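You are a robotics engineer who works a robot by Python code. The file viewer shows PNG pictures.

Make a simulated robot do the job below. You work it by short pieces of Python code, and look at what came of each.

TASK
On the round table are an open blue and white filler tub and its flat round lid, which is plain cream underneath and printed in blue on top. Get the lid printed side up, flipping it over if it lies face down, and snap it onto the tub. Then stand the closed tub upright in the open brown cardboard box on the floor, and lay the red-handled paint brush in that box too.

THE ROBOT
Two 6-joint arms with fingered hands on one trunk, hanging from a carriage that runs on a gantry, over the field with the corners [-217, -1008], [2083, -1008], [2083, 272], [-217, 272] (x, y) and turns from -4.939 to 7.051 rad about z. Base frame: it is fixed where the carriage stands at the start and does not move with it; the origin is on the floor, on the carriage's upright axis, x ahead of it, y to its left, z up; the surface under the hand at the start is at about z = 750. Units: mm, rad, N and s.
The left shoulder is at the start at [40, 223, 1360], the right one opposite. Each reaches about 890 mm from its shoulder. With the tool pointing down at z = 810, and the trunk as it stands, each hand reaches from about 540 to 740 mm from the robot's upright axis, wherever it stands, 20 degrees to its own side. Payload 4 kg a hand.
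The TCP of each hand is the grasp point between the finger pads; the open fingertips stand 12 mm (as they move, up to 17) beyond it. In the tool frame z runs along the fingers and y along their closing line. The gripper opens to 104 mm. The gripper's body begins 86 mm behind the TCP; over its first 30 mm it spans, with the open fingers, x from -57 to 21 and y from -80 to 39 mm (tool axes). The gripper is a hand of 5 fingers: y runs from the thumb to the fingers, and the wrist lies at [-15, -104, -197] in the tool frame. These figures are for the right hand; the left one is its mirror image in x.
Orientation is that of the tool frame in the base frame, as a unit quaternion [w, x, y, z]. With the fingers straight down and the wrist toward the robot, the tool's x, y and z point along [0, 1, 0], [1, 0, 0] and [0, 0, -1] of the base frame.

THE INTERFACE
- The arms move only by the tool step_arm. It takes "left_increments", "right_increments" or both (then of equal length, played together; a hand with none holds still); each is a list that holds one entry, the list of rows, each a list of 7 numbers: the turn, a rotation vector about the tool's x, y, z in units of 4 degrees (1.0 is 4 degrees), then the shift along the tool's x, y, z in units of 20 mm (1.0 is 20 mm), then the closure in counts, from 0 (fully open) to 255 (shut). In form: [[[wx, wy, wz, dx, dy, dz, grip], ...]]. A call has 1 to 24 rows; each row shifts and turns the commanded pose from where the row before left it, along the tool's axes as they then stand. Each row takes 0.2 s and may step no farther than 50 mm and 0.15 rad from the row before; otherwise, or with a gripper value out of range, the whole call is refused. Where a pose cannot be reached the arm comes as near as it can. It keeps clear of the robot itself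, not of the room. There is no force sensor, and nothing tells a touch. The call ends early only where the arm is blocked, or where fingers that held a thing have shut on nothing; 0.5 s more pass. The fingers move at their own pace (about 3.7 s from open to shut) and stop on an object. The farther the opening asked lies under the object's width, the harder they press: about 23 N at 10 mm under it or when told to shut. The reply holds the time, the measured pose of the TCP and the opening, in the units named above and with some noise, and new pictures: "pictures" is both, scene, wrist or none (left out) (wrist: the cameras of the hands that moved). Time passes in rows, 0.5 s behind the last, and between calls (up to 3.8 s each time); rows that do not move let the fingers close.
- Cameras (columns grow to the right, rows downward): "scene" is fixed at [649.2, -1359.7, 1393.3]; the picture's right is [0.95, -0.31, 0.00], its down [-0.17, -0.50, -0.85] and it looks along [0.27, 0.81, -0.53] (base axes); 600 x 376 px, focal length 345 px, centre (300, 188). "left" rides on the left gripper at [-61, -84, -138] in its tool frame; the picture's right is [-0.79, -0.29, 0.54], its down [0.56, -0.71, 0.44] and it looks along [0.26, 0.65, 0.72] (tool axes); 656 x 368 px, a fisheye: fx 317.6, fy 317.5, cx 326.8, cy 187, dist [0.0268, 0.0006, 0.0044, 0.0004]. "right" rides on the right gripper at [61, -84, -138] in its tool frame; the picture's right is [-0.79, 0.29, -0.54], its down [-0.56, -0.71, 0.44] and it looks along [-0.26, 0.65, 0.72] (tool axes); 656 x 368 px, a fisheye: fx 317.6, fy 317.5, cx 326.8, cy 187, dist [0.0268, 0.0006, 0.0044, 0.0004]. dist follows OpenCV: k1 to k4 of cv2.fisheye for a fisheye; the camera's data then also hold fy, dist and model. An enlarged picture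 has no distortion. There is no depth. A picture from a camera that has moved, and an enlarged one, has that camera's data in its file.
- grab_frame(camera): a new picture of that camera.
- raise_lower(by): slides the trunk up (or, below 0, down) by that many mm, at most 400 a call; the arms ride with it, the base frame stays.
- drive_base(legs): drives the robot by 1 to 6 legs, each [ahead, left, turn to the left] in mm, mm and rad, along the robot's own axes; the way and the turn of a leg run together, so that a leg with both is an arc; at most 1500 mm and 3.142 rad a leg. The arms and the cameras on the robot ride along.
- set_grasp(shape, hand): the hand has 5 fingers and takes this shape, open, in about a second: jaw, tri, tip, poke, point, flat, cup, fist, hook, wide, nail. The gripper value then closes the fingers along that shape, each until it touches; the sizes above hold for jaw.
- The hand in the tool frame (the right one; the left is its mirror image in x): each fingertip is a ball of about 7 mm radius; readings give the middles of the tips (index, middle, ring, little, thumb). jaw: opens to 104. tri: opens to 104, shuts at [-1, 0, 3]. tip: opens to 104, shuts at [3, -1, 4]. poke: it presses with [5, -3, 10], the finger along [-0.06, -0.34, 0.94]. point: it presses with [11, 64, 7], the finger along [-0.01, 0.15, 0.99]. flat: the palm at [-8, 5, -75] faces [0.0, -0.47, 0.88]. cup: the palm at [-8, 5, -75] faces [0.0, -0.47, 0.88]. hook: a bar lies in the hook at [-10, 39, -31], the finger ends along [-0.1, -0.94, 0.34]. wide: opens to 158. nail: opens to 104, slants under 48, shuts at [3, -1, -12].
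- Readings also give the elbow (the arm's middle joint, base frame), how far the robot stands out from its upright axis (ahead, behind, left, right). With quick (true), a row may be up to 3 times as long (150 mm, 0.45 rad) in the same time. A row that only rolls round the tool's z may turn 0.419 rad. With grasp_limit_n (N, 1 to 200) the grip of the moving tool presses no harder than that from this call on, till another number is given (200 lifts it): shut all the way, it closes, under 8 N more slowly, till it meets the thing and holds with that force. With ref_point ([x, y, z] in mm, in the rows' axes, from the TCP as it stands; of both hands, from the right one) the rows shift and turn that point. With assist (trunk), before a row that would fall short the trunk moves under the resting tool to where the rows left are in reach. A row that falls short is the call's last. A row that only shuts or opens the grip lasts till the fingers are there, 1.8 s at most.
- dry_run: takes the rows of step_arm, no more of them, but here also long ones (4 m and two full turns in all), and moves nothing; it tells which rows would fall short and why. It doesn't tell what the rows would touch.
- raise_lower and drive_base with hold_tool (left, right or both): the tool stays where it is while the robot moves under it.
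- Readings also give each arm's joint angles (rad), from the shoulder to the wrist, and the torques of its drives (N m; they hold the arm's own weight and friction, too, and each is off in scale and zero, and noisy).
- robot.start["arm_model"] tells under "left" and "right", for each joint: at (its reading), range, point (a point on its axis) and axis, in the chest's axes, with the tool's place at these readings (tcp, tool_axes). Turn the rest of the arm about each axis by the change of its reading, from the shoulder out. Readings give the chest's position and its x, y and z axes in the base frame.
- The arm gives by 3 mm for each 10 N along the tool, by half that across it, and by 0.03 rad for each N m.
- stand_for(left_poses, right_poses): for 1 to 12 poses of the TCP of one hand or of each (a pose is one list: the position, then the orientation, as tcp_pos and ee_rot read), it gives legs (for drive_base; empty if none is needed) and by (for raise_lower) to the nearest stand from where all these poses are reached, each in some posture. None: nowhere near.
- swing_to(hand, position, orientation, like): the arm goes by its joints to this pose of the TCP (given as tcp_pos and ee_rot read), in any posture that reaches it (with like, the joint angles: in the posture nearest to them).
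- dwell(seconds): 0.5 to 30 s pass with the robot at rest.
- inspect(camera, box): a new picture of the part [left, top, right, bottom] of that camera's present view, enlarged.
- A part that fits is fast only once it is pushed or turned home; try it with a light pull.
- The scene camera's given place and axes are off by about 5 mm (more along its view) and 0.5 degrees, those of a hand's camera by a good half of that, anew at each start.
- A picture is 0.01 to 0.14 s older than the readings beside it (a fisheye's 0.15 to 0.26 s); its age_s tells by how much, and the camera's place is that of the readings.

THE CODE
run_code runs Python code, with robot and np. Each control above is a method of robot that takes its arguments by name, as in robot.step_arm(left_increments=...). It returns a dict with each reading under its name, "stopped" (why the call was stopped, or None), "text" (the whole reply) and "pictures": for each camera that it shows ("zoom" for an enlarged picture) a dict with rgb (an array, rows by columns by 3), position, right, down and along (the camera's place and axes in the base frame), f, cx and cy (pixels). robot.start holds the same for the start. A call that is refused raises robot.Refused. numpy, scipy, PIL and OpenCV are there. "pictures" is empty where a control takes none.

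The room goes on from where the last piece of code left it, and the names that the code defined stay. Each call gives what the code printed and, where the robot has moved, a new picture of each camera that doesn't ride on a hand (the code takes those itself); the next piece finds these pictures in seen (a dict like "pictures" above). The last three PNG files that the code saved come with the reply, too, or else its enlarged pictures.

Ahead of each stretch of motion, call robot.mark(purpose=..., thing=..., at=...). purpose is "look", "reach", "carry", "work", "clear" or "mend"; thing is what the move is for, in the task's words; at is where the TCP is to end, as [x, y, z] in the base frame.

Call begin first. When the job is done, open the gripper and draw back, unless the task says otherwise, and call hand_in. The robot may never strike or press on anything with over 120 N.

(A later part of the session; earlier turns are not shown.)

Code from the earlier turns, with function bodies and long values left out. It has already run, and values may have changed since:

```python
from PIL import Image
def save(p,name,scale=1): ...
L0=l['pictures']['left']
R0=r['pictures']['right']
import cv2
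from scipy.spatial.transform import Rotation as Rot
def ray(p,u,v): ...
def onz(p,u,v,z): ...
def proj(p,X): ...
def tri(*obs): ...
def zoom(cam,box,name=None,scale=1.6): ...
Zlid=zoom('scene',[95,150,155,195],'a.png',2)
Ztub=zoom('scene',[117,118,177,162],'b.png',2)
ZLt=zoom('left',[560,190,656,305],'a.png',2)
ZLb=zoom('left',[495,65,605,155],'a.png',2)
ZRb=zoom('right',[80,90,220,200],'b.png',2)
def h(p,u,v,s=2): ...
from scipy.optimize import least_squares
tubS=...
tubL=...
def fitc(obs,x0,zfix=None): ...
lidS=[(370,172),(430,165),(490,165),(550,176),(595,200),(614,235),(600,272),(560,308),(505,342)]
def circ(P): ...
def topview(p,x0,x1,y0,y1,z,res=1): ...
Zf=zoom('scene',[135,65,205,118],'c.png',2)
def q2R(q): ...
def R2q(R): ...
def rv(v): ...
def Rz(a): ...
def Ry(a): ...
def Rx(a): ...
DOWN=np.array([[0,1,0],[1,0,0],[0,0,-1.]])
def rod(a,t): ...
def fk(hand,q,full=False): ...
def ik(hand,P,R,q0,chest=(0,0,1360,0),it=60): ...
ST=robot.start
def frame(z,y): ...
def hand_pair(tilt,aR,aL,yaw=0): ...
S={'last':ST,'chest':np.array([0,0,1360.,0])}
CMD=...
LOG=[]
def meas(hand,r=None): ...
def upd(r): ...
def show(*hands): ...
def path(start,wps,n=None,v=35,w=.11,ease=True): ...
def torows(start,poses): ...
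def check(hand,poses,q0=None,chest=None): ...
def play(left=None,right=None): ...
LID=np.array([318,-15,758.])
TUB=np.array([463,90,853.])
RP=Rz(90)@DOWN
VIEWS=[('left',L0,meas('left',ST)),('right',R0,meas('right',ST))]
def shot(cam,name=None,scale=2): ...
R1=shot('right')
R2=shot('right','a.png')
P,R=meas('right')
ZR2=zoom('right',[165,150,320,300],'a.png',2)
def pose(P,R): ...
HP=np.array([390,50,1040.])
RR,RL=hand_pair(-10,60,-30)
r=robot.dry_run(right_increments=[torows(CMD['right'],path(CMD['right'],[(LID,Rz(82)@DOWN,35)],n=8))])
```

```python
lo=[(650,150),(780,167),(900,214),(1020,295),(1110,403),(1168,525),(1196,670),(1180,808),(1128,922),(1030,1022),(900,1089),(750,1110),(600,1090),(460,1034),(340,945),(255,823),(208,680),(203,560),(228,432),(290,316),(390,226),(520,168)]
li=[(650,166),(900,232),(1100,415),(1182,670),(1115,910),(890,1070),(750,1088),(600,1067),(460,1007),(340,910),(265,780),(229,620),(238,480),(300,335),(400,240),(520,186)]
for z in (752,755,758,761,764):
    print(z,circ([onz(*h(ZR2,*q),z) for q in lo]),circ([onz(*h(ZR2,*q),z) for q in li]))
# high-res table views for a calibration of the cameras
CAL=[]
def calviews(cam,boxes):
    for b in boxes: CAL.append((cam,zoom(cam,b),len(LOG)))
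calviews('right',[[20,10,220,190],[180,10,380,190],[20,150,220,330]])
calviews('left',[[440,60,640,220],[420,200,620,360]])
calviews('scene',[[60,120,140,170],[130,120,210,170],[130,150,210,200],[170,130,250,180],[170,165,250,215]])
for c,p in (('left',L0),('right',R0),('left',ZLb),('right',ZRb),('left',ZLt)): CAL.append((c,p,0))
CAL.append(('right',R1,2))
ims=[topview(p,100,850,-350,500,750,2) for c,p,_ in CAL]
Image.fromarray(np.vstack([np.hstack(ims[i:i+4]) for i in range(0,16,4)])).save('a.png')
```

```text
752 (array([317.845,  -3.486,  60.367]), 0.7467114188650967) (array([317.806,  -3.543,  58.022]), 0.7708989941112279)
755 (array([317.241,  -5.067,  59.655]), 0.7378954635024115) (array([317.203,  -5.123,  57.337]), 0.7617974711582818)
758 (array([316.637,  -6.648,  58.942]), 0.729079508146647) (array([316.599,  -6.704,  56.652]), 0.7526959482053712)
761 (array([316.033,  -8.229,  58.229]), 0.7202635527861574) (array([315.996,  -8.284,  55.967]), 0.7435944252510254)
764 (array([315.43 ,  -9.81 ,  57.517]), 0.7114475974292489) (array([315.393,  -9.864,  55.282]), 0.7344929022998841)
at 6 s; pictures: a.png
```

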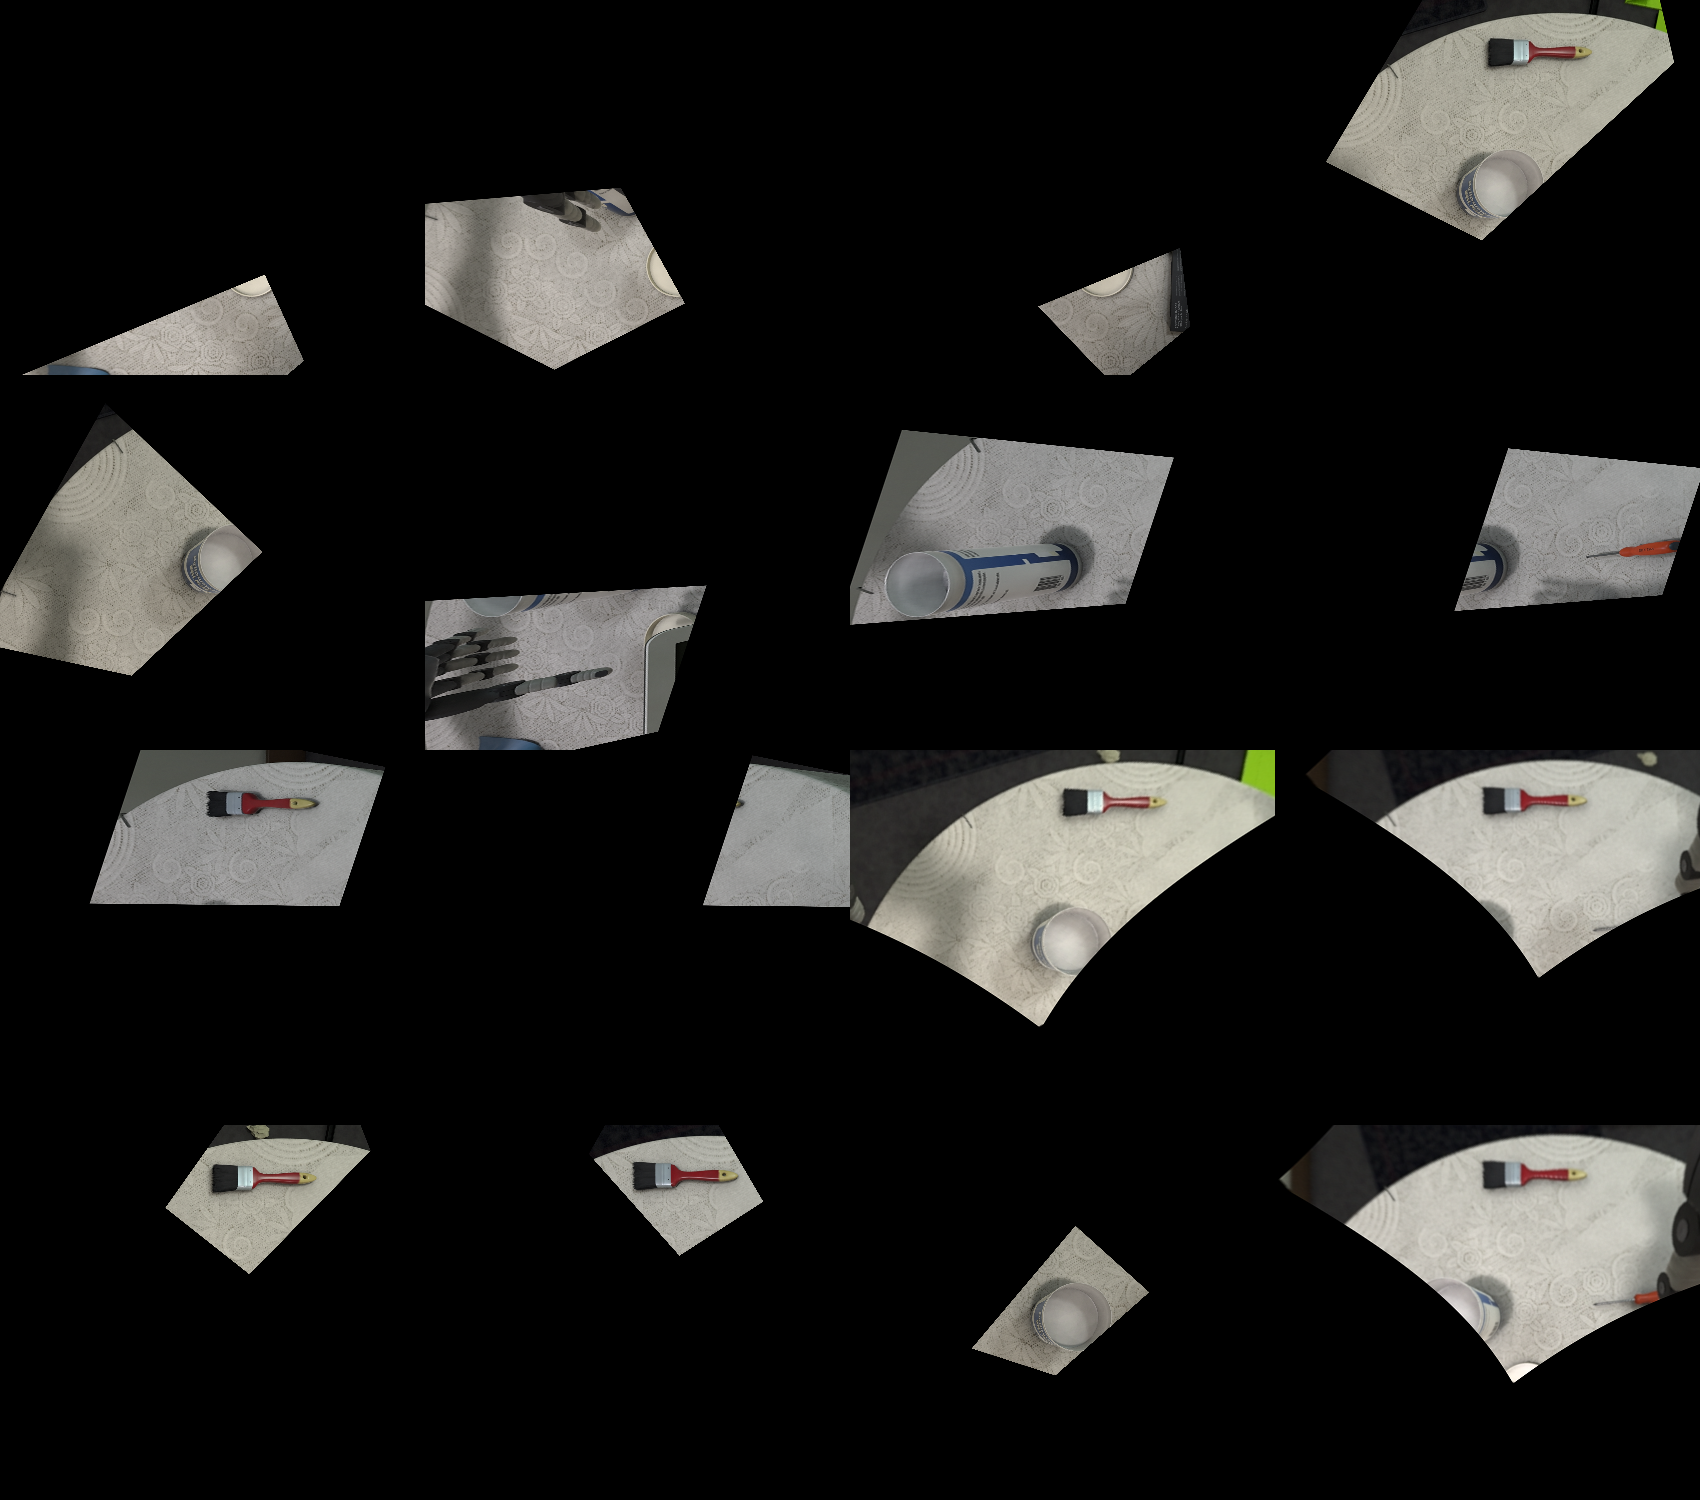

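```python
X0,X1,Y0,Y1=100,850,-350,500
TV={};MATCH={}
def tv(i):
    if i not in TV:
        im=topview(CAL[i][1],X0,X1,Y0,Y1,750,1);g=im.mean(2).astype(np.float32)
        xs=np.arange(X1,X0,-1)[:,None];ys=np.arange(Y1,Y0,-1)[None]
        m=((g>55)&(np.hypot(xs-228,ys+85)<585)).astype(np.uint8)
        TV[i]=((cv2.GaussianBlur(g,(0,0),1.1)-cv2.GaussianBlur(g,(0,0),5))/(cv2.GaussianBlur(g,(0,0),5)+5),cv2.erode(m,np.ones((55,55),np.uint8),borderValue=0))
    return TV[i]
def matchall():
    for i in range(len(CAL)):
        for j in range(i):
            if (i,j) in MATCH or (CAL[i][0]==CAL[j][0] and (CAL[i][2]==CAL[j][2] or CAL[i][0]=='scene')):continue
            a,ma=tv(i);b,mb=tv(j);out=[];H=22;W=16
            for r in range(40,a.shape[0]-40,25):
                for c in range(40,a.shape[1]-40,25):
                    if not(ma[r,c] and mb[r,c]):continue
                    cc=cv2.matchTemplate(b[r-H-W:r+H+W+1,c-H-W:c+H+W+1],a[r-H:r+H+1,c-H:c+H+1],cv2.TM_CCOEFF_NORMED)
                    u,v=np.unravel_index(cc.argmax(),cc.shape)
                    if cc[u,v]<.7 or min(u,v)==0 or max(u,v)==2*W:continue
                    du=.5*(cc[u-1,v]-cc[u+1,v])/(cc[u-1,v]-2*cc[u,v]+cc[u+1,v]);dv=.5*(cc[u,v-1]-cc[u,v+1])/(cc[u,v-1]-2*cc[u,v]+cc[u,v+1])
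                    out.append(np.r_[proj(CAL[i][1],[X1-r,Y1-c,750])[0],proj(CAL[j][1],[X1-(r+u+du-W),Y1-(c+v+dv-W),750])[0]])
            MATCH[i,j]=np.array(out)
def axes(p): return np.c_[p['right'],p['down'],p['along']]
def adj(p,c):
    A=axes(p);B=A@rv(c[3:]);return {**p,'position':np.array(p['position'])+A@c[:3],'right':B[:,0],'down':B[:,1],'along':B[:,2]}
CI={'left':0,'right':1,'scene':2}
def bundle(zprior=(750,5)):
    matchall();stops=sorted({(c,k) for c,p,k in CAL if c!='scene'});D=[]
    for (i,j),m in MATCH.items():
        if len(m): D.append((i,j,np.array([np.linalg.solve(axes(CAL[i][1]),ray(CAL[i][1],*u[:2])[1]) for u in m]),np.array([np.linalg.solve(axes(CAL[j][1]),ray(CAL[j][1],*u[2:])[1]) for u in m])))
    def f(x,raw=False):
        cams=[]
        for c,p,k in CAL:
            cc=x[6*CI[c]:6*CI[c]+6].copy()
            if c!='scene': s=19+6*stops.index((c,k));cc=cc+x[s:s+6]
            q=adj(p,cc*[1,1,1,.001,.001,.001]);cams.append((q['position'],axes(q)))
        z=750+x[18];r=[]
        for i,j,a,b in D:
            da=a@cams[i][1].T;db=b@cams[j][1].T
            r.append(((cams[i][0]+da*((z-cams[i][0][2])/da[:,2:]))-(cams[j][0]+db*((z-cams[j][0][2])/db[:,2:])))[:,:2].ravel())
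        r=np.concatenate(r)
        if raw:return r
        r=np.sign(r)*np.sqrt(np.log1p((r/.6)**2))*.7
        return np.r_[r,x[:12]/np.tile([2,2,2,4,4,4],2),x[12:18]/[4,4,7,7,7,7],(z-zprior[0])/zprior[1],x[19:]/np.tile([.5,.5,.5,1.5,1.5,1.5],len(stops))]
    s=least_squares(f,np.r_[S.get('bx',np.zeros(19)),np.zeros(6*len(stops))]);x=s.x;S['bx']=x[:19];r=f(x,True);sd=np.sqrt(np.diag(np.linalg.inv(s.jac.T@s.jac)))
    print('n',len(r)//2,'med',np.median(np.abs(r)),'table',750+x[18],'+-',sd[18])
    for c in CI:print(c,x[6*CI[c]:6*CI[c]+6],sd[6*CI[c]:6*CI[c]+6])
    S['stop']={k:x[19+6*i:25+6*i] for i,k in enumerate(stops)}
    for k,v in S['stop'].items():print(k,v)
def cor(p,cam,k=None):
    c=S['bx'][6*CI[cam]:6*CI[cam]+6]+S['stop'].get((cam,k),0);return adj(p,c*[1,1,1,.001,.001,.001])
bundle()
k=len(LOG)
for z in (756,758,760,762): print(z,circ([onz(*h(cor(ZR2,'right',k),*q),z) for q in lo]),circ([onz(*h(cor(Zlid,'scene'),*q),z) for q in lidS]))
for z in (850,853,856,859): print(z,circ([onz(*h(cor(ZLt,'left',0),*q),z) for q in tubL]),circ([onz(*h(cor(Ztub,'scene'),*q),z) for q in tubS]))
for c,p,(P,R) in VIEWS: print(c,R.T@(p['position']-P),R.T@p['along'])
```

```text
n 1829 med 0.07607955699258184 table 751.8982223945267 +- 1.629879358037404
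left [ 1.514 -2.095  1.184 -0.435 -2.639 -1.406] [1.453 1.213 1.24  1.593 1.493 1.625]
right [ 2.115  1.816  0.942 -0.316 -1.4   -1.145] [0.905 0.884 1.049 1.485 1.34  1.575]
scene [ 1.358 -2.793 -3.573  4.264 -0.218 -6.221] [2.313 1.548 2.923 0.249 1.59  0.992]
('left', 0) [ 0.637 -0.366  0.621 -0.496  0.16  -0.241]
('left', 3) [-0.543  0.235 -0.547  0.434 -0.531  0.043]
('right', 0) [-0.007  0.048 -0.561  0.37  -0.216  0.613]
('right', 2) [ 0.089  0.127  0.33  -0.357  0.359 -0.286]
('right', 3) [ 0.05  -0.061  0.289 -0.058 -0.34  -0.488]
756 (array([319.595,  -6.545,  59.221]), 0.70788528615644) (array([315.644,   0.91 ,  58.999]), 0.7856641543724194)
758 (array([319.196,  -7.595,  58.747]), 0.7022136987208114) (array([316.686,  -3.338,  58.815]), 0.7832149272712243)
760 (array([318.796,  -8.646,  58.272]), 0.696542111280138) (array([317.729,  -7.585,  58.631]), 0.7807657002318038)
762 (array([318.396,  -9.696,  57.798]), 0.6908705238489006) (array([318.771, -11.833,  58.447]), 0.7783164734827608)
850 (array([465.196,  88.123,  55.466]), 0.4891294214956545) (array([462.726, 114.405,  55.445]), 1.0888364045765115)
853 (array([465.044,  89.416,  55.073]), 0.4856662404629759) (array([463.752, 106.318,  55.142]), 1.0828708409624355)
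856 (array([464.892,  90.708,  54.68 ]), 0.48220305943534214) (array([464.778,  98.232,  54.838]), 1.0769052773548253)
859 (array([464.739,  92.001,  54.288]), 0.4787398784044612) (array([465.804,  90.145,  54.534]), 1.0709397137538517)
left [ -60.5  -85.6 -138.9] [0.257 0.647 0.718]
right [  60.8  -83.3 -136.2] [-0.258  0.646  0.718]
left [ -62.1  -83.7 -138.4] [0.258 0.646 0.718]
right [  61.1  -84.1 -136.9] [-0.257  0.647  0.718]
right [  61.612  -85.068 -138.062] [-0.258  0.648  0.717]
at 6 s; pictures: none, as the robot has not moved
```

```python
def short(r): return [k+': '+str(v) for k,v in r.items() if 'reach' in k or 'short' in k or 'block' in k]
def dry(left=None,right=None):
    seq={k:v for k,v in (('left',left),('right',right)) if v}
    r=robot.dry_run(**{k+'_increments':[rows_any(CMD[k],v)] for k,v in seq.items()})
    t=[l for l in r['text'].split('\n') if 'fingertips' not in l];print('DRY',t);return not any('would fall short' in l for l in t)
def rows_any(start,poses):
    P,R=start[0],start[1];rows=[]
    if len(poses)>24: poses=[poses[int(round(i))] for i in np.linspace(0,len(poses)-1,24)]
    for p,r,g in poses:
        rows.append([float(x) for x in np.r_[np.degrees(Rot.from_matrix(R.T@r).as_rotvec())/4,R.T@(np.array(p)-P)/20]]+[float(round(g))]);P,R=np.array(p),r
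    return rows
def play(left=None,right=None,**kw0):
    seq={k:v for k,v in (('left',left),('right',right)) if v};n=len(next(iter(seq.values())))
    assert dry(left,right),'dry run falls short'
    for i in range(0,n,24):
        kw={k+'_increments':[torows(CMD[k],v[i:i+24])] for k,v in seq.items()}
        r=upd(robot.step_arm(**kw,**kw0))
        for k,v in seq.items(): e=v[i:i+24][-1];CMD[k]=[np.array(e[0]),np.array(e[1]),round(e[2])]
        if r['stopped'] or short(r): print(r['text']);raise RuntimeError('stopped or short')
    show(*seq);return r
def ride(fn,hold=None,**kw):
    b={hd:meas(hd) for hd in CMD};c0=S['chest'].copy()
    r=upd(fn(**kw,**({'hold_tool':hold} if hold else {})));c1=S['chest'];T=rv([0,0,c1[3]-c0[3]])
    for hd in CMD:
        if hold in (hd,'both'):continue
        CMD[hd][0]=T@(CMD[hd][0]-c0[:3])+c1[:3];CMD[hd][1]=T@CMD[hd][1]
    show('left','right')
    if r['stopped'] or short(r): print(r['text']);raise RuntimeError('stopped')
    return r
robot.mark(purpose='reach',thing='lid',at=[319,-9,760])
ride(robot.drive_base,legs=[[-21,60,0]])
RP=Rz(82)@DOWN;LID=np.array([318.8,-8.6,760.])
play(right=path(CMD['right'],[(LID+[0,0,35],RP,45),(LID+[0,0,0.5],RP,50)],v=25))
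R3=shot('right','a.png');Zs=zoom('scene',[95,145,150,182],'b.png',2)
```

```text
t 6.9 stopped None chest [ -81.1    108.7   1359.1     -0.001]
left P [ 444.8  443.5 1136.4] err [-1.134  1.643  1.3  ] rot err [0. 0. 0.] open 103.6
  tips [[-11.0, 57.6, 3.1], [10.6, 59.9, 4.1], [31.3, 60.2, -0.6], [54.5, 56.0, -17.8], [-0.4, -58.9, 1.8]]
  q [0.499, 0.3, 0.0, 2.094, 0.316, -1.923, 0.157] tau [15.5, 5.39, 1.52, 2.01, -0.46, 0.86, 0.09]
right P [317.7  -1.2 868.4] err [-0.421  2.039  1.3  ] rot err [ 0.002  0.002 -0.   ] open 136.9
  tips [[13.1, 75.4, -7.5], [-9.8, 76.1, -7.6], [-32.8, 75.7, -9.8], [-58.2, 69.9, -30.6], [-0.2, -77.4, -7.3]]
  q [0.056, -0.197, 0.0, 1.868, 0.457, -1.803, -1.299] tau [10.11, -4.06, 0.51, 7.33, 0.05, 0.06, -0.07]
DRY ['every row is in reach']
t 8.6 stopped None chest [ -81.1    108.8   1359.1     -0.002]
right P [317.6  -9.3 762.6] err [-1.2 -0.7  2.1] rot err [0.004 0.002 0.002] open 128.2
  tips [[11.9, 67.7, -4.1], [-9.6, 69.4, -2.6], [-32.3, 71.3, -7.4], [-57.5, 64.0, -25.9], [-0.5, -69.7, -3.2]]
  q [0.054, -0.131, 0.0, 1.538, 0.511, -1.504, -1.445] tau [9.16, -2.81, 0.09, 7.77, 0.04, -0.03, -0.01]
at 9 s; pictures: scene, a.png, b.png
```

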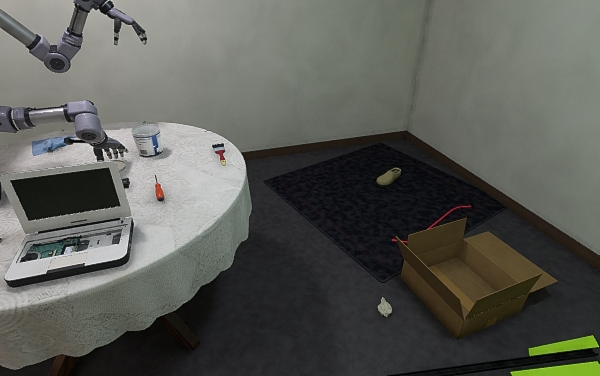

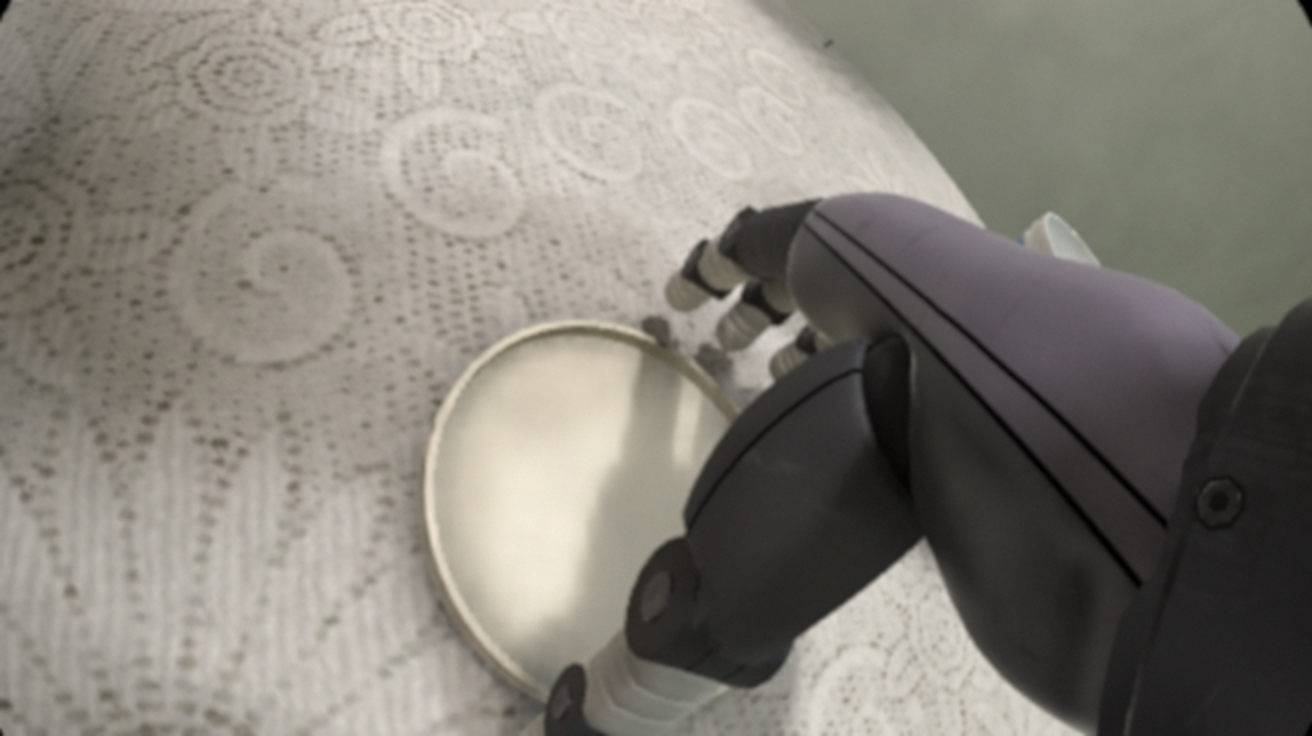

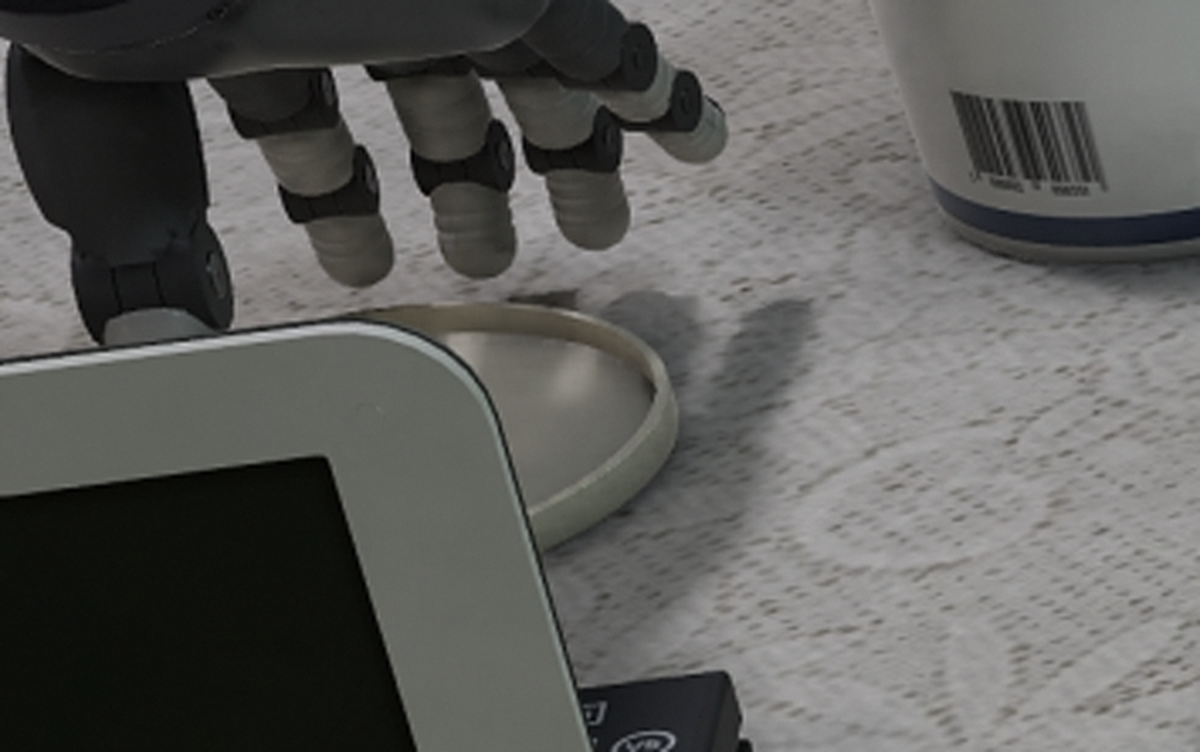

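```python
calviews('right',[[20,10,220,190],[180,10,380,190],[20,150,220,330]]);k3=len(LOG)
bundle()
ZR3=zoom('right',[200,110,420,360],'a.png',2)
def tips(hd,r=None):
    r=r or S['last'];P,R=meas(hd,r);return P+np.array(r[hd+'_fingertips'])@R.T
def overlay(p,name,pts=(),curves=(),balls=(),s=2):
    im=cv2.resize(np.asarray(p['rgb']).astype(np.uint8),None,fx=s,fy=s,interpolation=cv2.INTER_CUBIC)
    cols=[(255,0,0),(0,255,0),(0,255,255),(255,0,255)]
    for i,c in enumerate(curves):
        for u in (proj(p,c)+.5)*s-.5: cv2.circle(im,(int(round(u[0])),int(round(u[1]))),1,cols[i%4],-1)
    for X in pts:
        u=(proj(p,X)[0]+.5)*s-.5;cv2.drawMarker(im,(int(u[0]),int(u[1])),(255,255,0),0,12)
    for X in balls:
        d=X-p['position'];F=frame(d,[0.3,0.1,1]);t=np.linspace(0,6.283,30)
        for u in (proj(p,X+7*(np.outer(np.cos(t),F[:,0])+np.outer(np.sin(t),F[:,1])))+.5)*s-.5: cv2.circle(im,(int(round(u[0])),int(round(u[1]))),1,(255,255,0),-1)
    Image.fromarray(im).save(name)
def ring(c,r,R=np.eye(3),n=120):
    t=np.linspace(0,2*np.pi,n,endpoint=False);return np.array(c)+r*(np.outer(np.cos(t),R[:,0])+np.outer(np.sin(t),R[:,1]))
for z in (756,758,760): print(z,circ([onz(*h(cor(ZR2,'right',3),*q),z) for q in lo]),circ([onz(*h(cor(Zlid,'scene'),*q),z) for q in lidS]))
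c,_=circ([onz(*h(cor(ZR2,'right',3),*q),758) for q in lo])
overlay(cor(ZR3,'right',k3),'a.png',curves=[ring([c[0],c[1],758],c[2])],balls=tips('right'))
overlay(cor(Zs,'scene'),'b.png',curves=[ring([c[0],c[1],758],c[2])],balls=tips('right'))
```

```text
n 1899 med 0.07747601243772806 table 749.956478074532 +- 1.526672114708632
left [-1.265 -1.149  2.193  0.29  -2.471 -0.676] [1.326 1.161 1.21  1.577 1.486 1.613]
right [ 1.319  0.639  0.971 -0.656 -0.846  0.322] [0.879 0.815 1.036 1.415 1.265 1.528]
scene [ 2.933 -1.377 -7.755  4.258  0.768 -5.676] [2.175 1.459 2.555 0.242 1.569 0.979]
('left', 0) [ 0.645 -0.454  0.675 -0.382  0.145 -0.214]
('left', 3) [-0.724  0.382 -0.538  0.422 -0.493  0.119]
('right', 0) [ 0.041  0.131 -0.324  0.36   0.09   0.038]
('right', 2) [-0.046  0.168  0.454 -0.469  0.359 -0.866]
('right', 3) [ 0.359  0.121  1.459 -0.865  0.183 -1.579]
('right', 5) [-0.271 -0.38  -1.528  0.882 -0.751  2.453]
756 (array([319.406,  -5.645,  59.058]), 0.7069876891399218) (array([316.86 ,  -1.247,  59.081]), 0.7873873838686123)
758 (array([319.003,  -6.694,  58.584]), 0.7013077121864768) (array([317.898,  -5.495,  58.897]), 0.7849366473416168)
760 (array([318.6  ,  -7.743,  58.109]), 0.6956277352403646) (array([318.935,  -9.743,  58.713]), 0.7824859109366713)
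at 9 s; pictures: a.png, b.png
```

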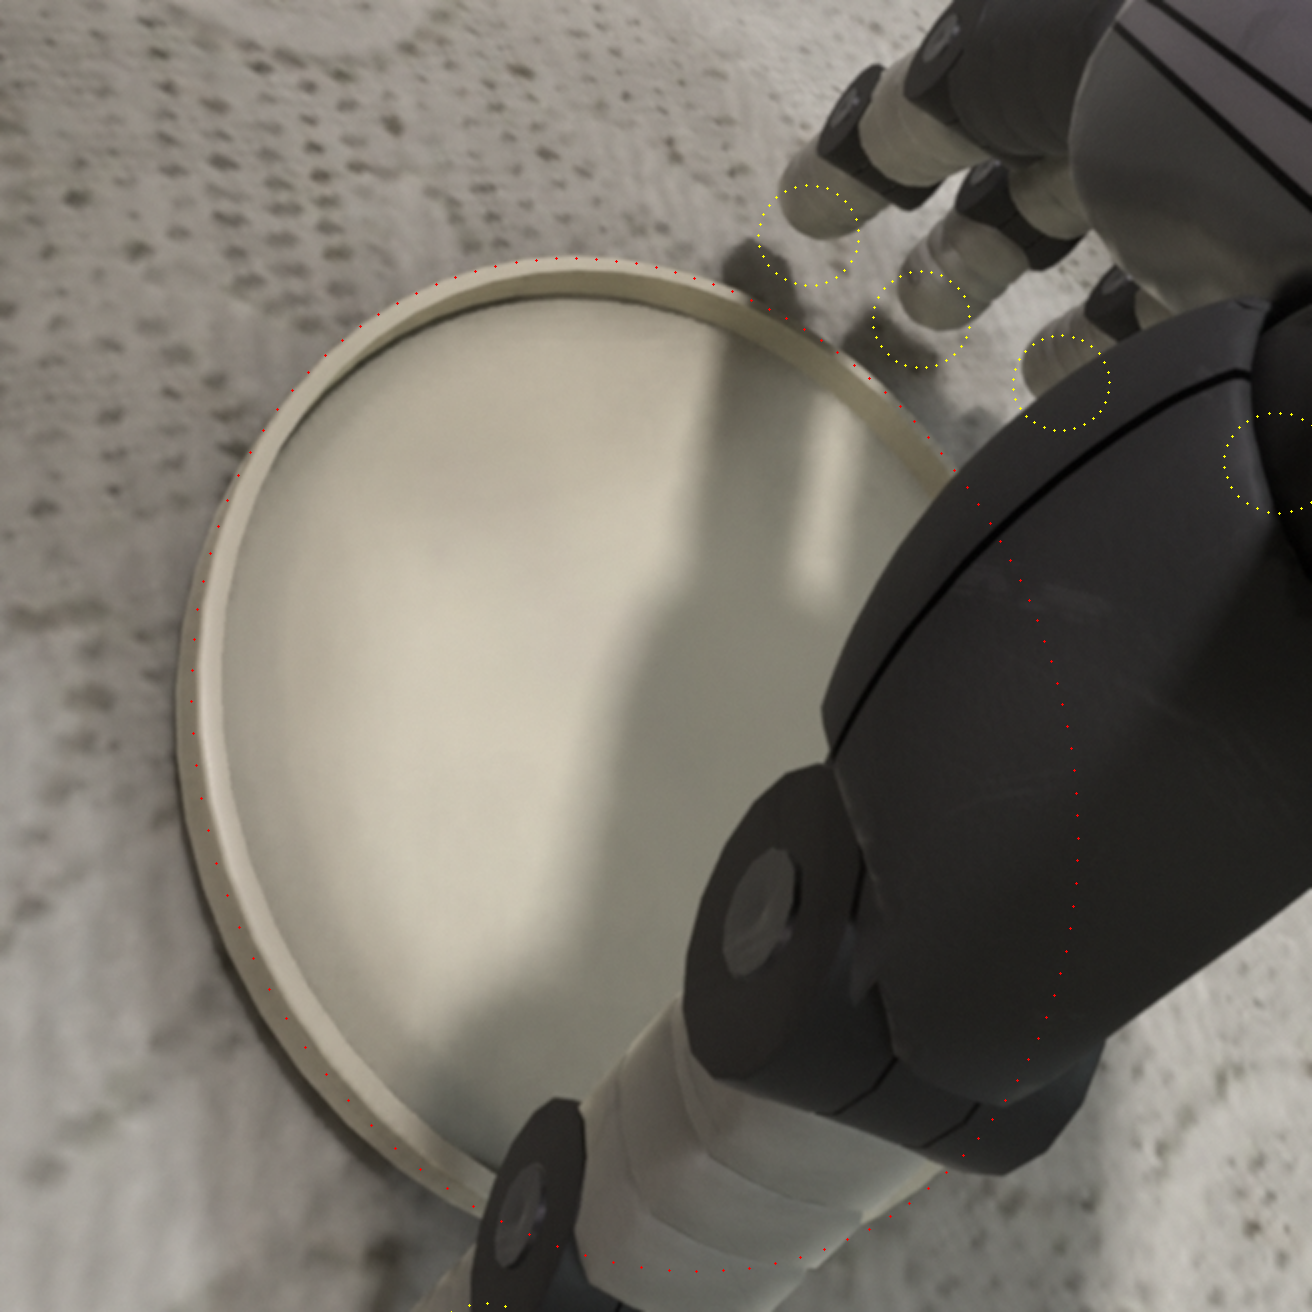

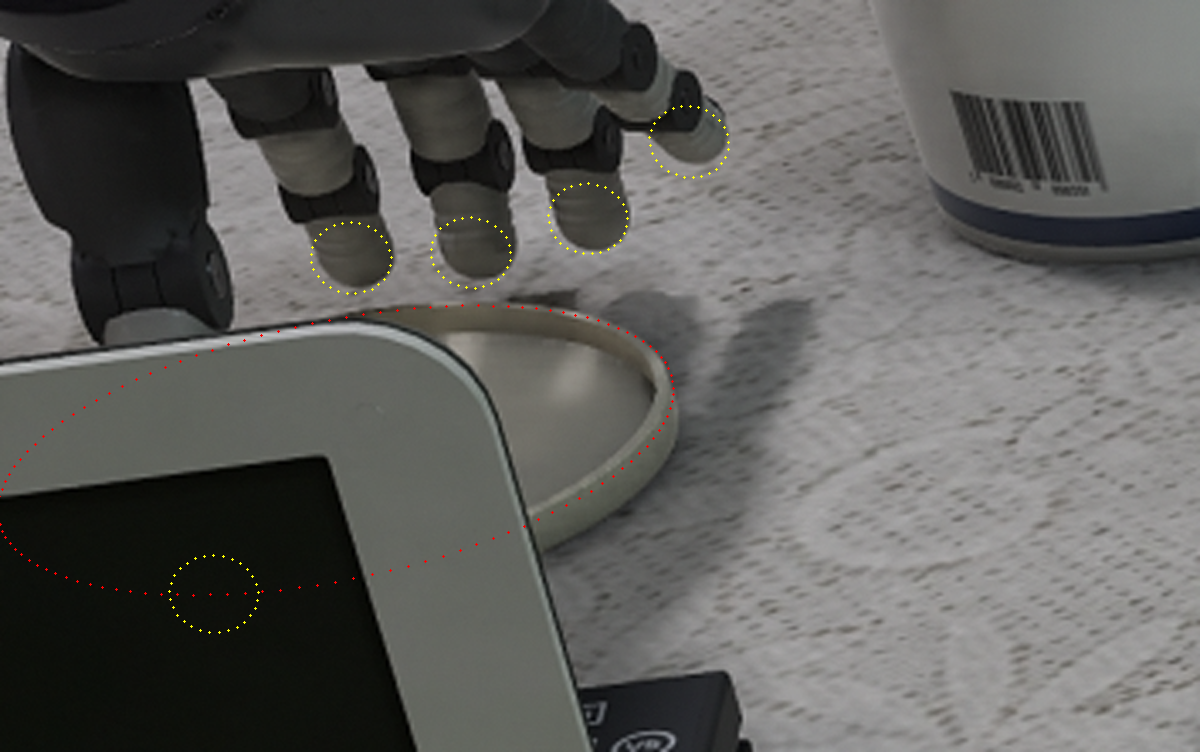

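```python
T=tips('right');P,R=meas('right')
for i,(a,b) in enumerate([((824,195),(357,249)),((940,288),(478,240)),((1064,365),(592,212))]):
    X,e=tri(h(cor(ZR3,'right',k3),*a),h(cor(Zs,'scene'),*b));print(X,T[i],'tool diff',R.T@(X-T[i]),e)
print('lid in tool',R.T@(np.array([319,-6.7,758])-P))
Zt=zoom('right',[240,300,340,368]);overlay(cor(Zt,'right',k3),'a.png',curves=[ring([c[0],c[1],758],c[2])],balls=tips('right'),s=1.5)
overlay(cor(Zf,'scene'),'b.png',balls=tips('right',ST))
Zlf=zoom('left',[230,120,420,368]);overlay(cor(Zlf,'left'),'c.png',balls=tips('left'))
for r in LOG: 
    for hd in ('right',):
        p,_=fk(hd,r[hd+'_joint angles']);print(p+r['chest position']-r[hd+'_tcp_pos'])
```

```text
[315.582  67.586 766.112] [315.137  59.376 766.988] tool diff [0.688 8.19  0.908] [1.2636351338934213, 1.2636351338934333]
[337.905  64.035 766.091] [336.664  58.107 765.445] tool diff [-0.412  6.045 -0.623] [0.9132503199769126, 0.9132503199769061]
[359.908  60.604 769.879] [359.418  56.846 770.201] tool diff [0.031 3.789 0.336] [0.18293496151613317, 0.18293496151642175]
lid in tool [-1.039  2.75   4.608]
[-0.241 -0.04   0.598]
[-0.341  0.16   0.298]
[-0.762 -0.334  0.627]
[-0.162 -1.734 -0.673]
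[-0.389  1.182 -0.344]
at 9 s; pictures: a.png, b.png, c.png
```

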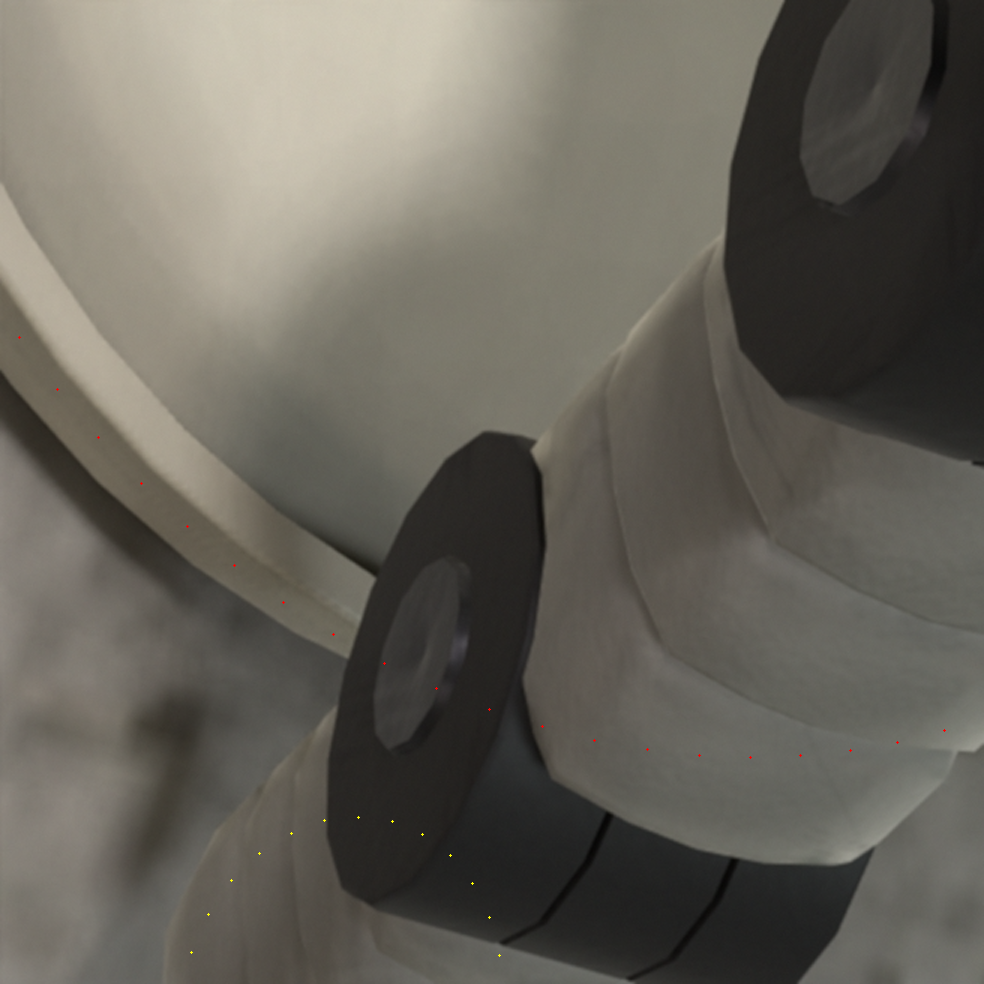

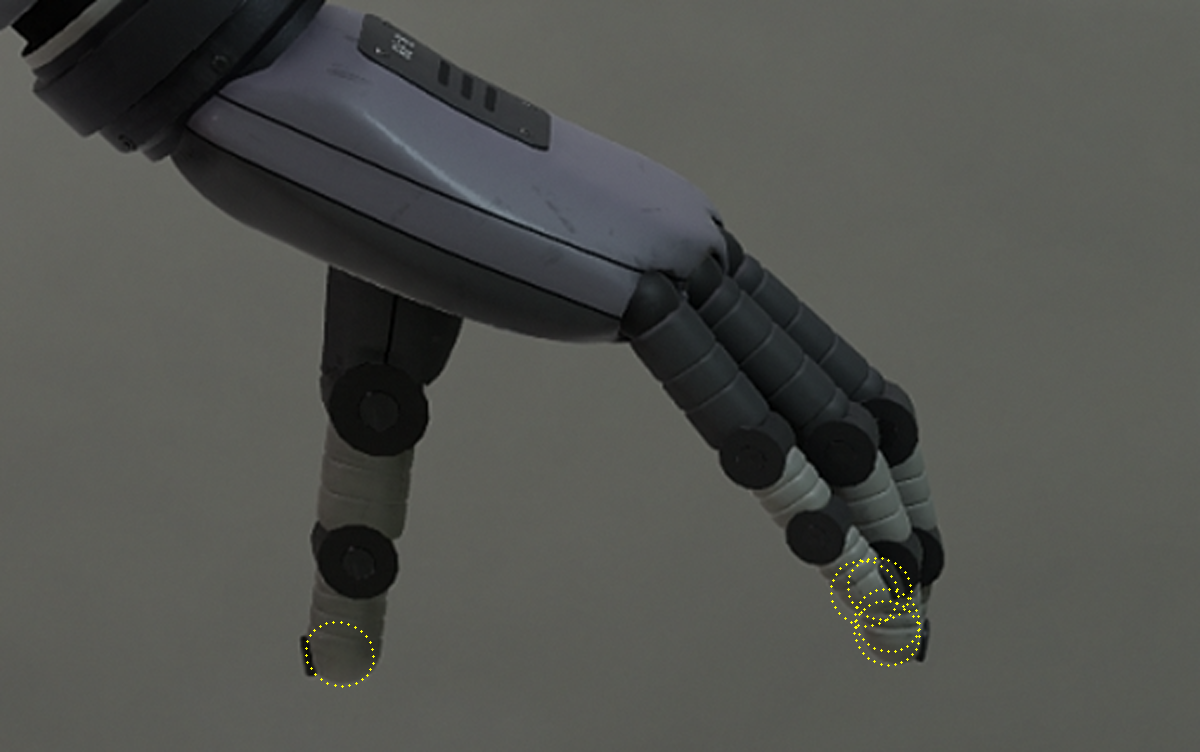

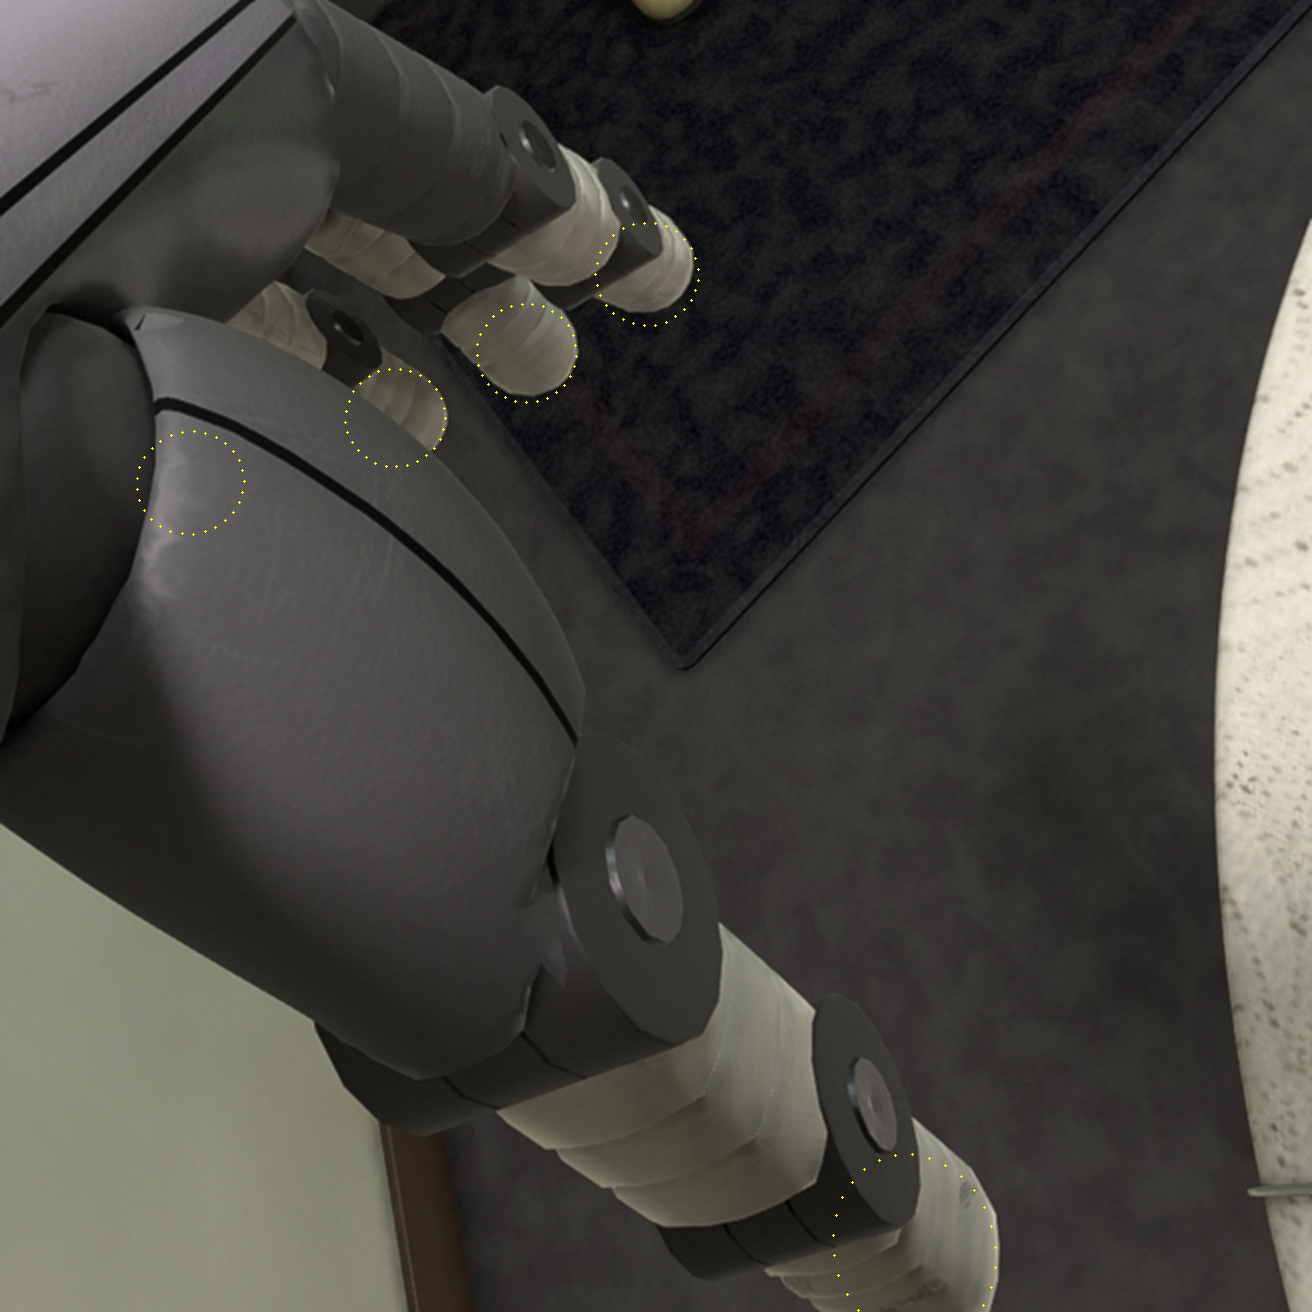

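```python
def campose(hd):
    p=robot.grab_frame(camera=hd)['pictures'][hd];R=meas(hd)[1]
    return p['position']-R@np.array([61.2*(1 if hd=='right' else -1),-84.3,-137.8])
print(campose('right'),campose('left'),meas('left')[0])
CMD['right'][0]=CMD['right'][0]+[-0.6,0.5,1.5]
CMD['left'][0]=meas('left')[0]; CMD['left'][1]=DOWN.copy()
robot.mark(purpose='reach',thing='lid',at=[319,-8,758])
G=np.array([319,-7.7,757.7])
play(right=path(CMD['right'],[(G,RP,55)],n=2)+[(G,RP,255)]*2,grasp_limit_n=12)
print(LOG[-1]['text'][-600:])
ZR4=zoom('right',[200,110,420,360]);overlay(cor(ZR4,'right'),'a.png',balls=tips('right'),s=1.5);Zs=zoom('scene',[95,145,150,182],'b.png',2)
```

```text
[318.982  -6.556 762.387] [ 445.486  441.781 1137.5  ] [ 444.9  443.4 1136.5]
DRY ['every row is in reach']
t 11.7 stopped None chest [ -81.     108.7   1359.2     -0.001]
right P [319.4  -8.1 761.9] err [ 0.4 -0.4  4.2] rot err [-0.002 -0.002 -0.   ] open 108.0
  tips [[10.6, 59.1, 3.1], [-9.7, 57.1, 3.2], [-29.7, 50.6, -0.2], [-51.8, 47.3, -14.9], [0.1, -64.8, -0.8]]
  q [0.059, -0.133, 0.0, 1.527, 0.506, -1.497, -1.449] tau [8.87, -2.55, 0.26, 4.25, -0.28, 0.02, -0.05]
ertips: [[10.6, 59.1, 3.1], [-9.7, 57.1, 3.2], [-29.7, 50.6, -0.2], [-51.8, 47.3, -14.9], [0.1, -64.8, -0.8]]
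right_joint angles: [0.059, -0.133, 0.0, 1.527, 0.506, -1.497, -1.449]
right_joint torques: [8.87, -2.55, 0.26, 4.25, -0.28, 0.02, -0.05]
right_elbow: [8.2, -68.7, 1023.1]
right joints allow a turn about the tool's z of: [0.524, -1.047]
trunk travel left (down, up): [-613.0, 187.0]
robot x, y, heading: [-79.6, 105.7, -0.003]
stands out: [602.0, 94.0, 396.0, 285.0]
chest position: [-81.0, 108.7, 1359.2]
chest axes: [[1.0, -0.0015, 0.0003], [0.0015, 1.0, -0.0001], [-0.0003, 0.0001, 1.0]]
at 12 s; pictures: scene, a.png, b.png
```

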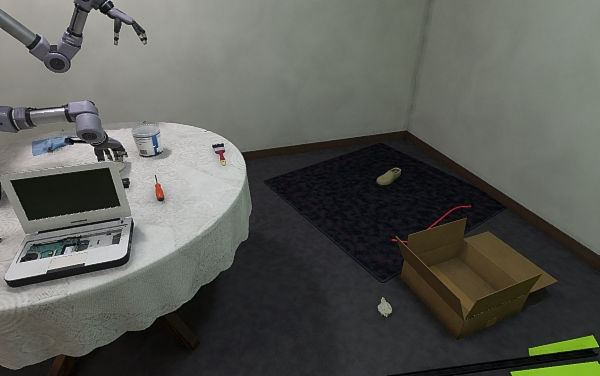

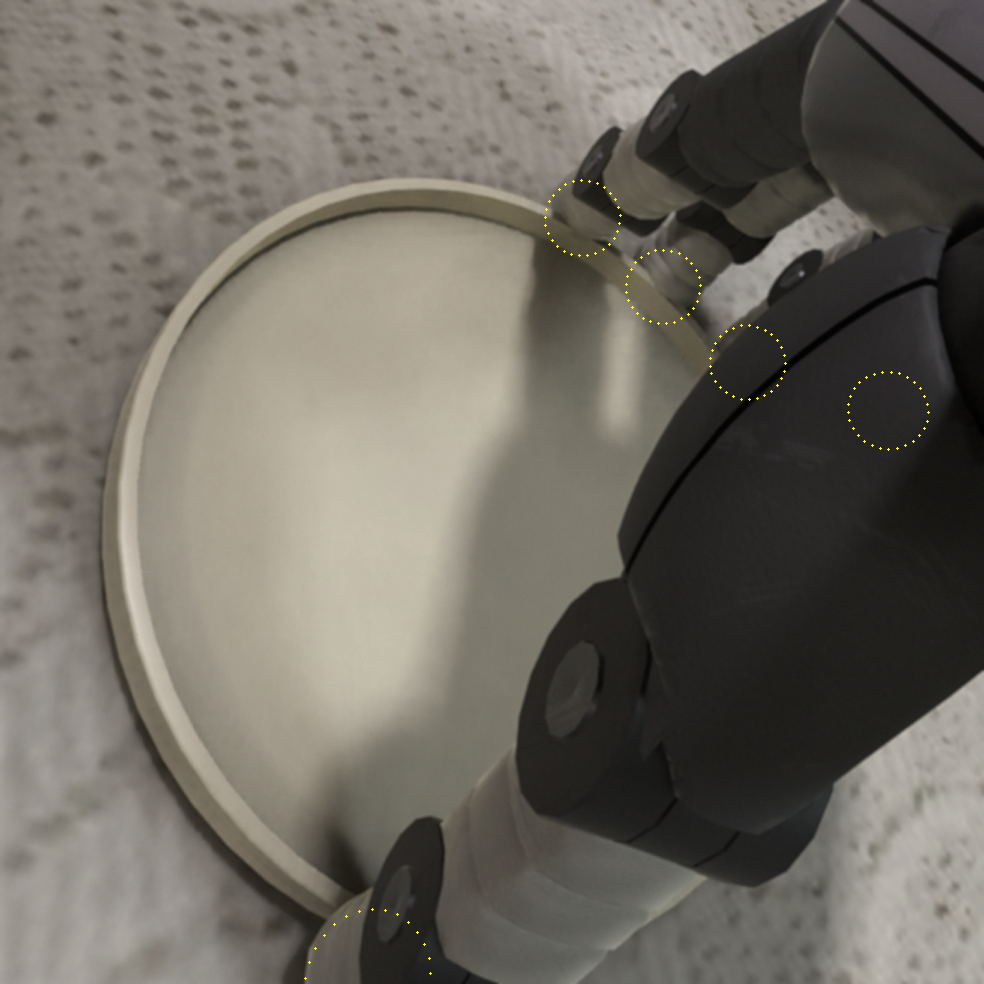

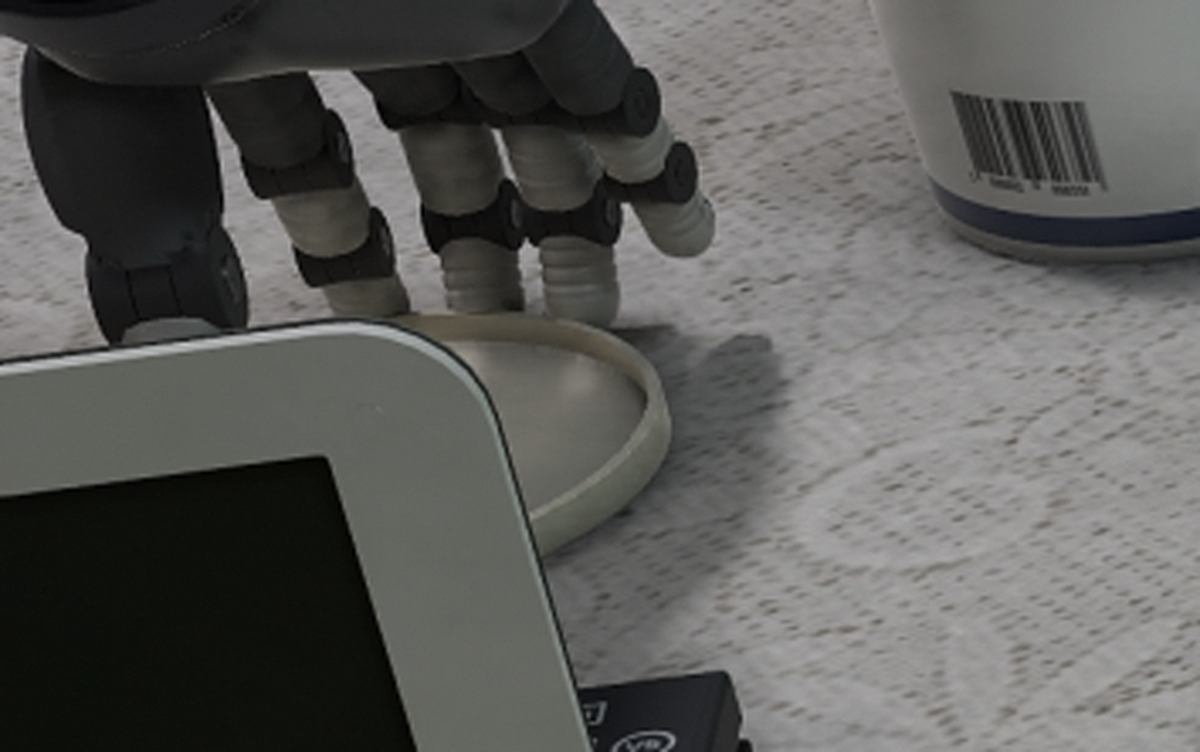

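```python
ims=[]
for p,r in ((R0,ST),(R1,LOG[1]),(R2,LOG[2]),(R3,LOG[4])):
    overlay(cor(p,'right'),'t.png',balls=tips('right',r),s=5);ims.append(np.array(Image.open('t.png'))[450:1050,1500:2150])
Image.fromarray(np.vstack([np.hstack(ims[:2]),np.hstack(ims[2:])])).save('a.png')
Zt=zoom('right',[240,310,330,368]);overlay(cor(Zt,'right'),'b.png',balls=tips('right'),s=1.5)
Zt2=zoom('right',[300,130,400,215]);overlay(cor(Zt2,'right'),'c.png',balls=tips('right'),s=1.5)
P,R=meas('right')
l4=[(420,178),(490,186),(330,189),(250,230),(190,290),(146,370),(121,460),(120,560),(140,670),(190,780),(260,868)]
for z in (757,758,759,760):
    c4=circ([onz(*h(cor(ZR4,'right'),*q,1.5),z) for q in l4]);print(c4,R.T@(np.r_[c4[0][:2],z]-P))
print(campose('right'))
```

```text
(array([320.092,  -8.004,  60.844]), 0.3152300537591515) [-0.661  0.201  4.901]
(array([319.596,  -8.531,  60.414]), 0.3130060714133478) [-0.246 -0.392  3.901]
(array([319.101,  -9.058,  59.985]), 0.31078208907385374) [ 0.168 -0.985  2.901]
(array([318.606,  -9.584,  59.556]), 0.3085581067354042) [ 0.583 -1.577  1.902]
[320.824  -8.363 761.175]
at 12 s; pictures: a.png, b.png, c.png
```

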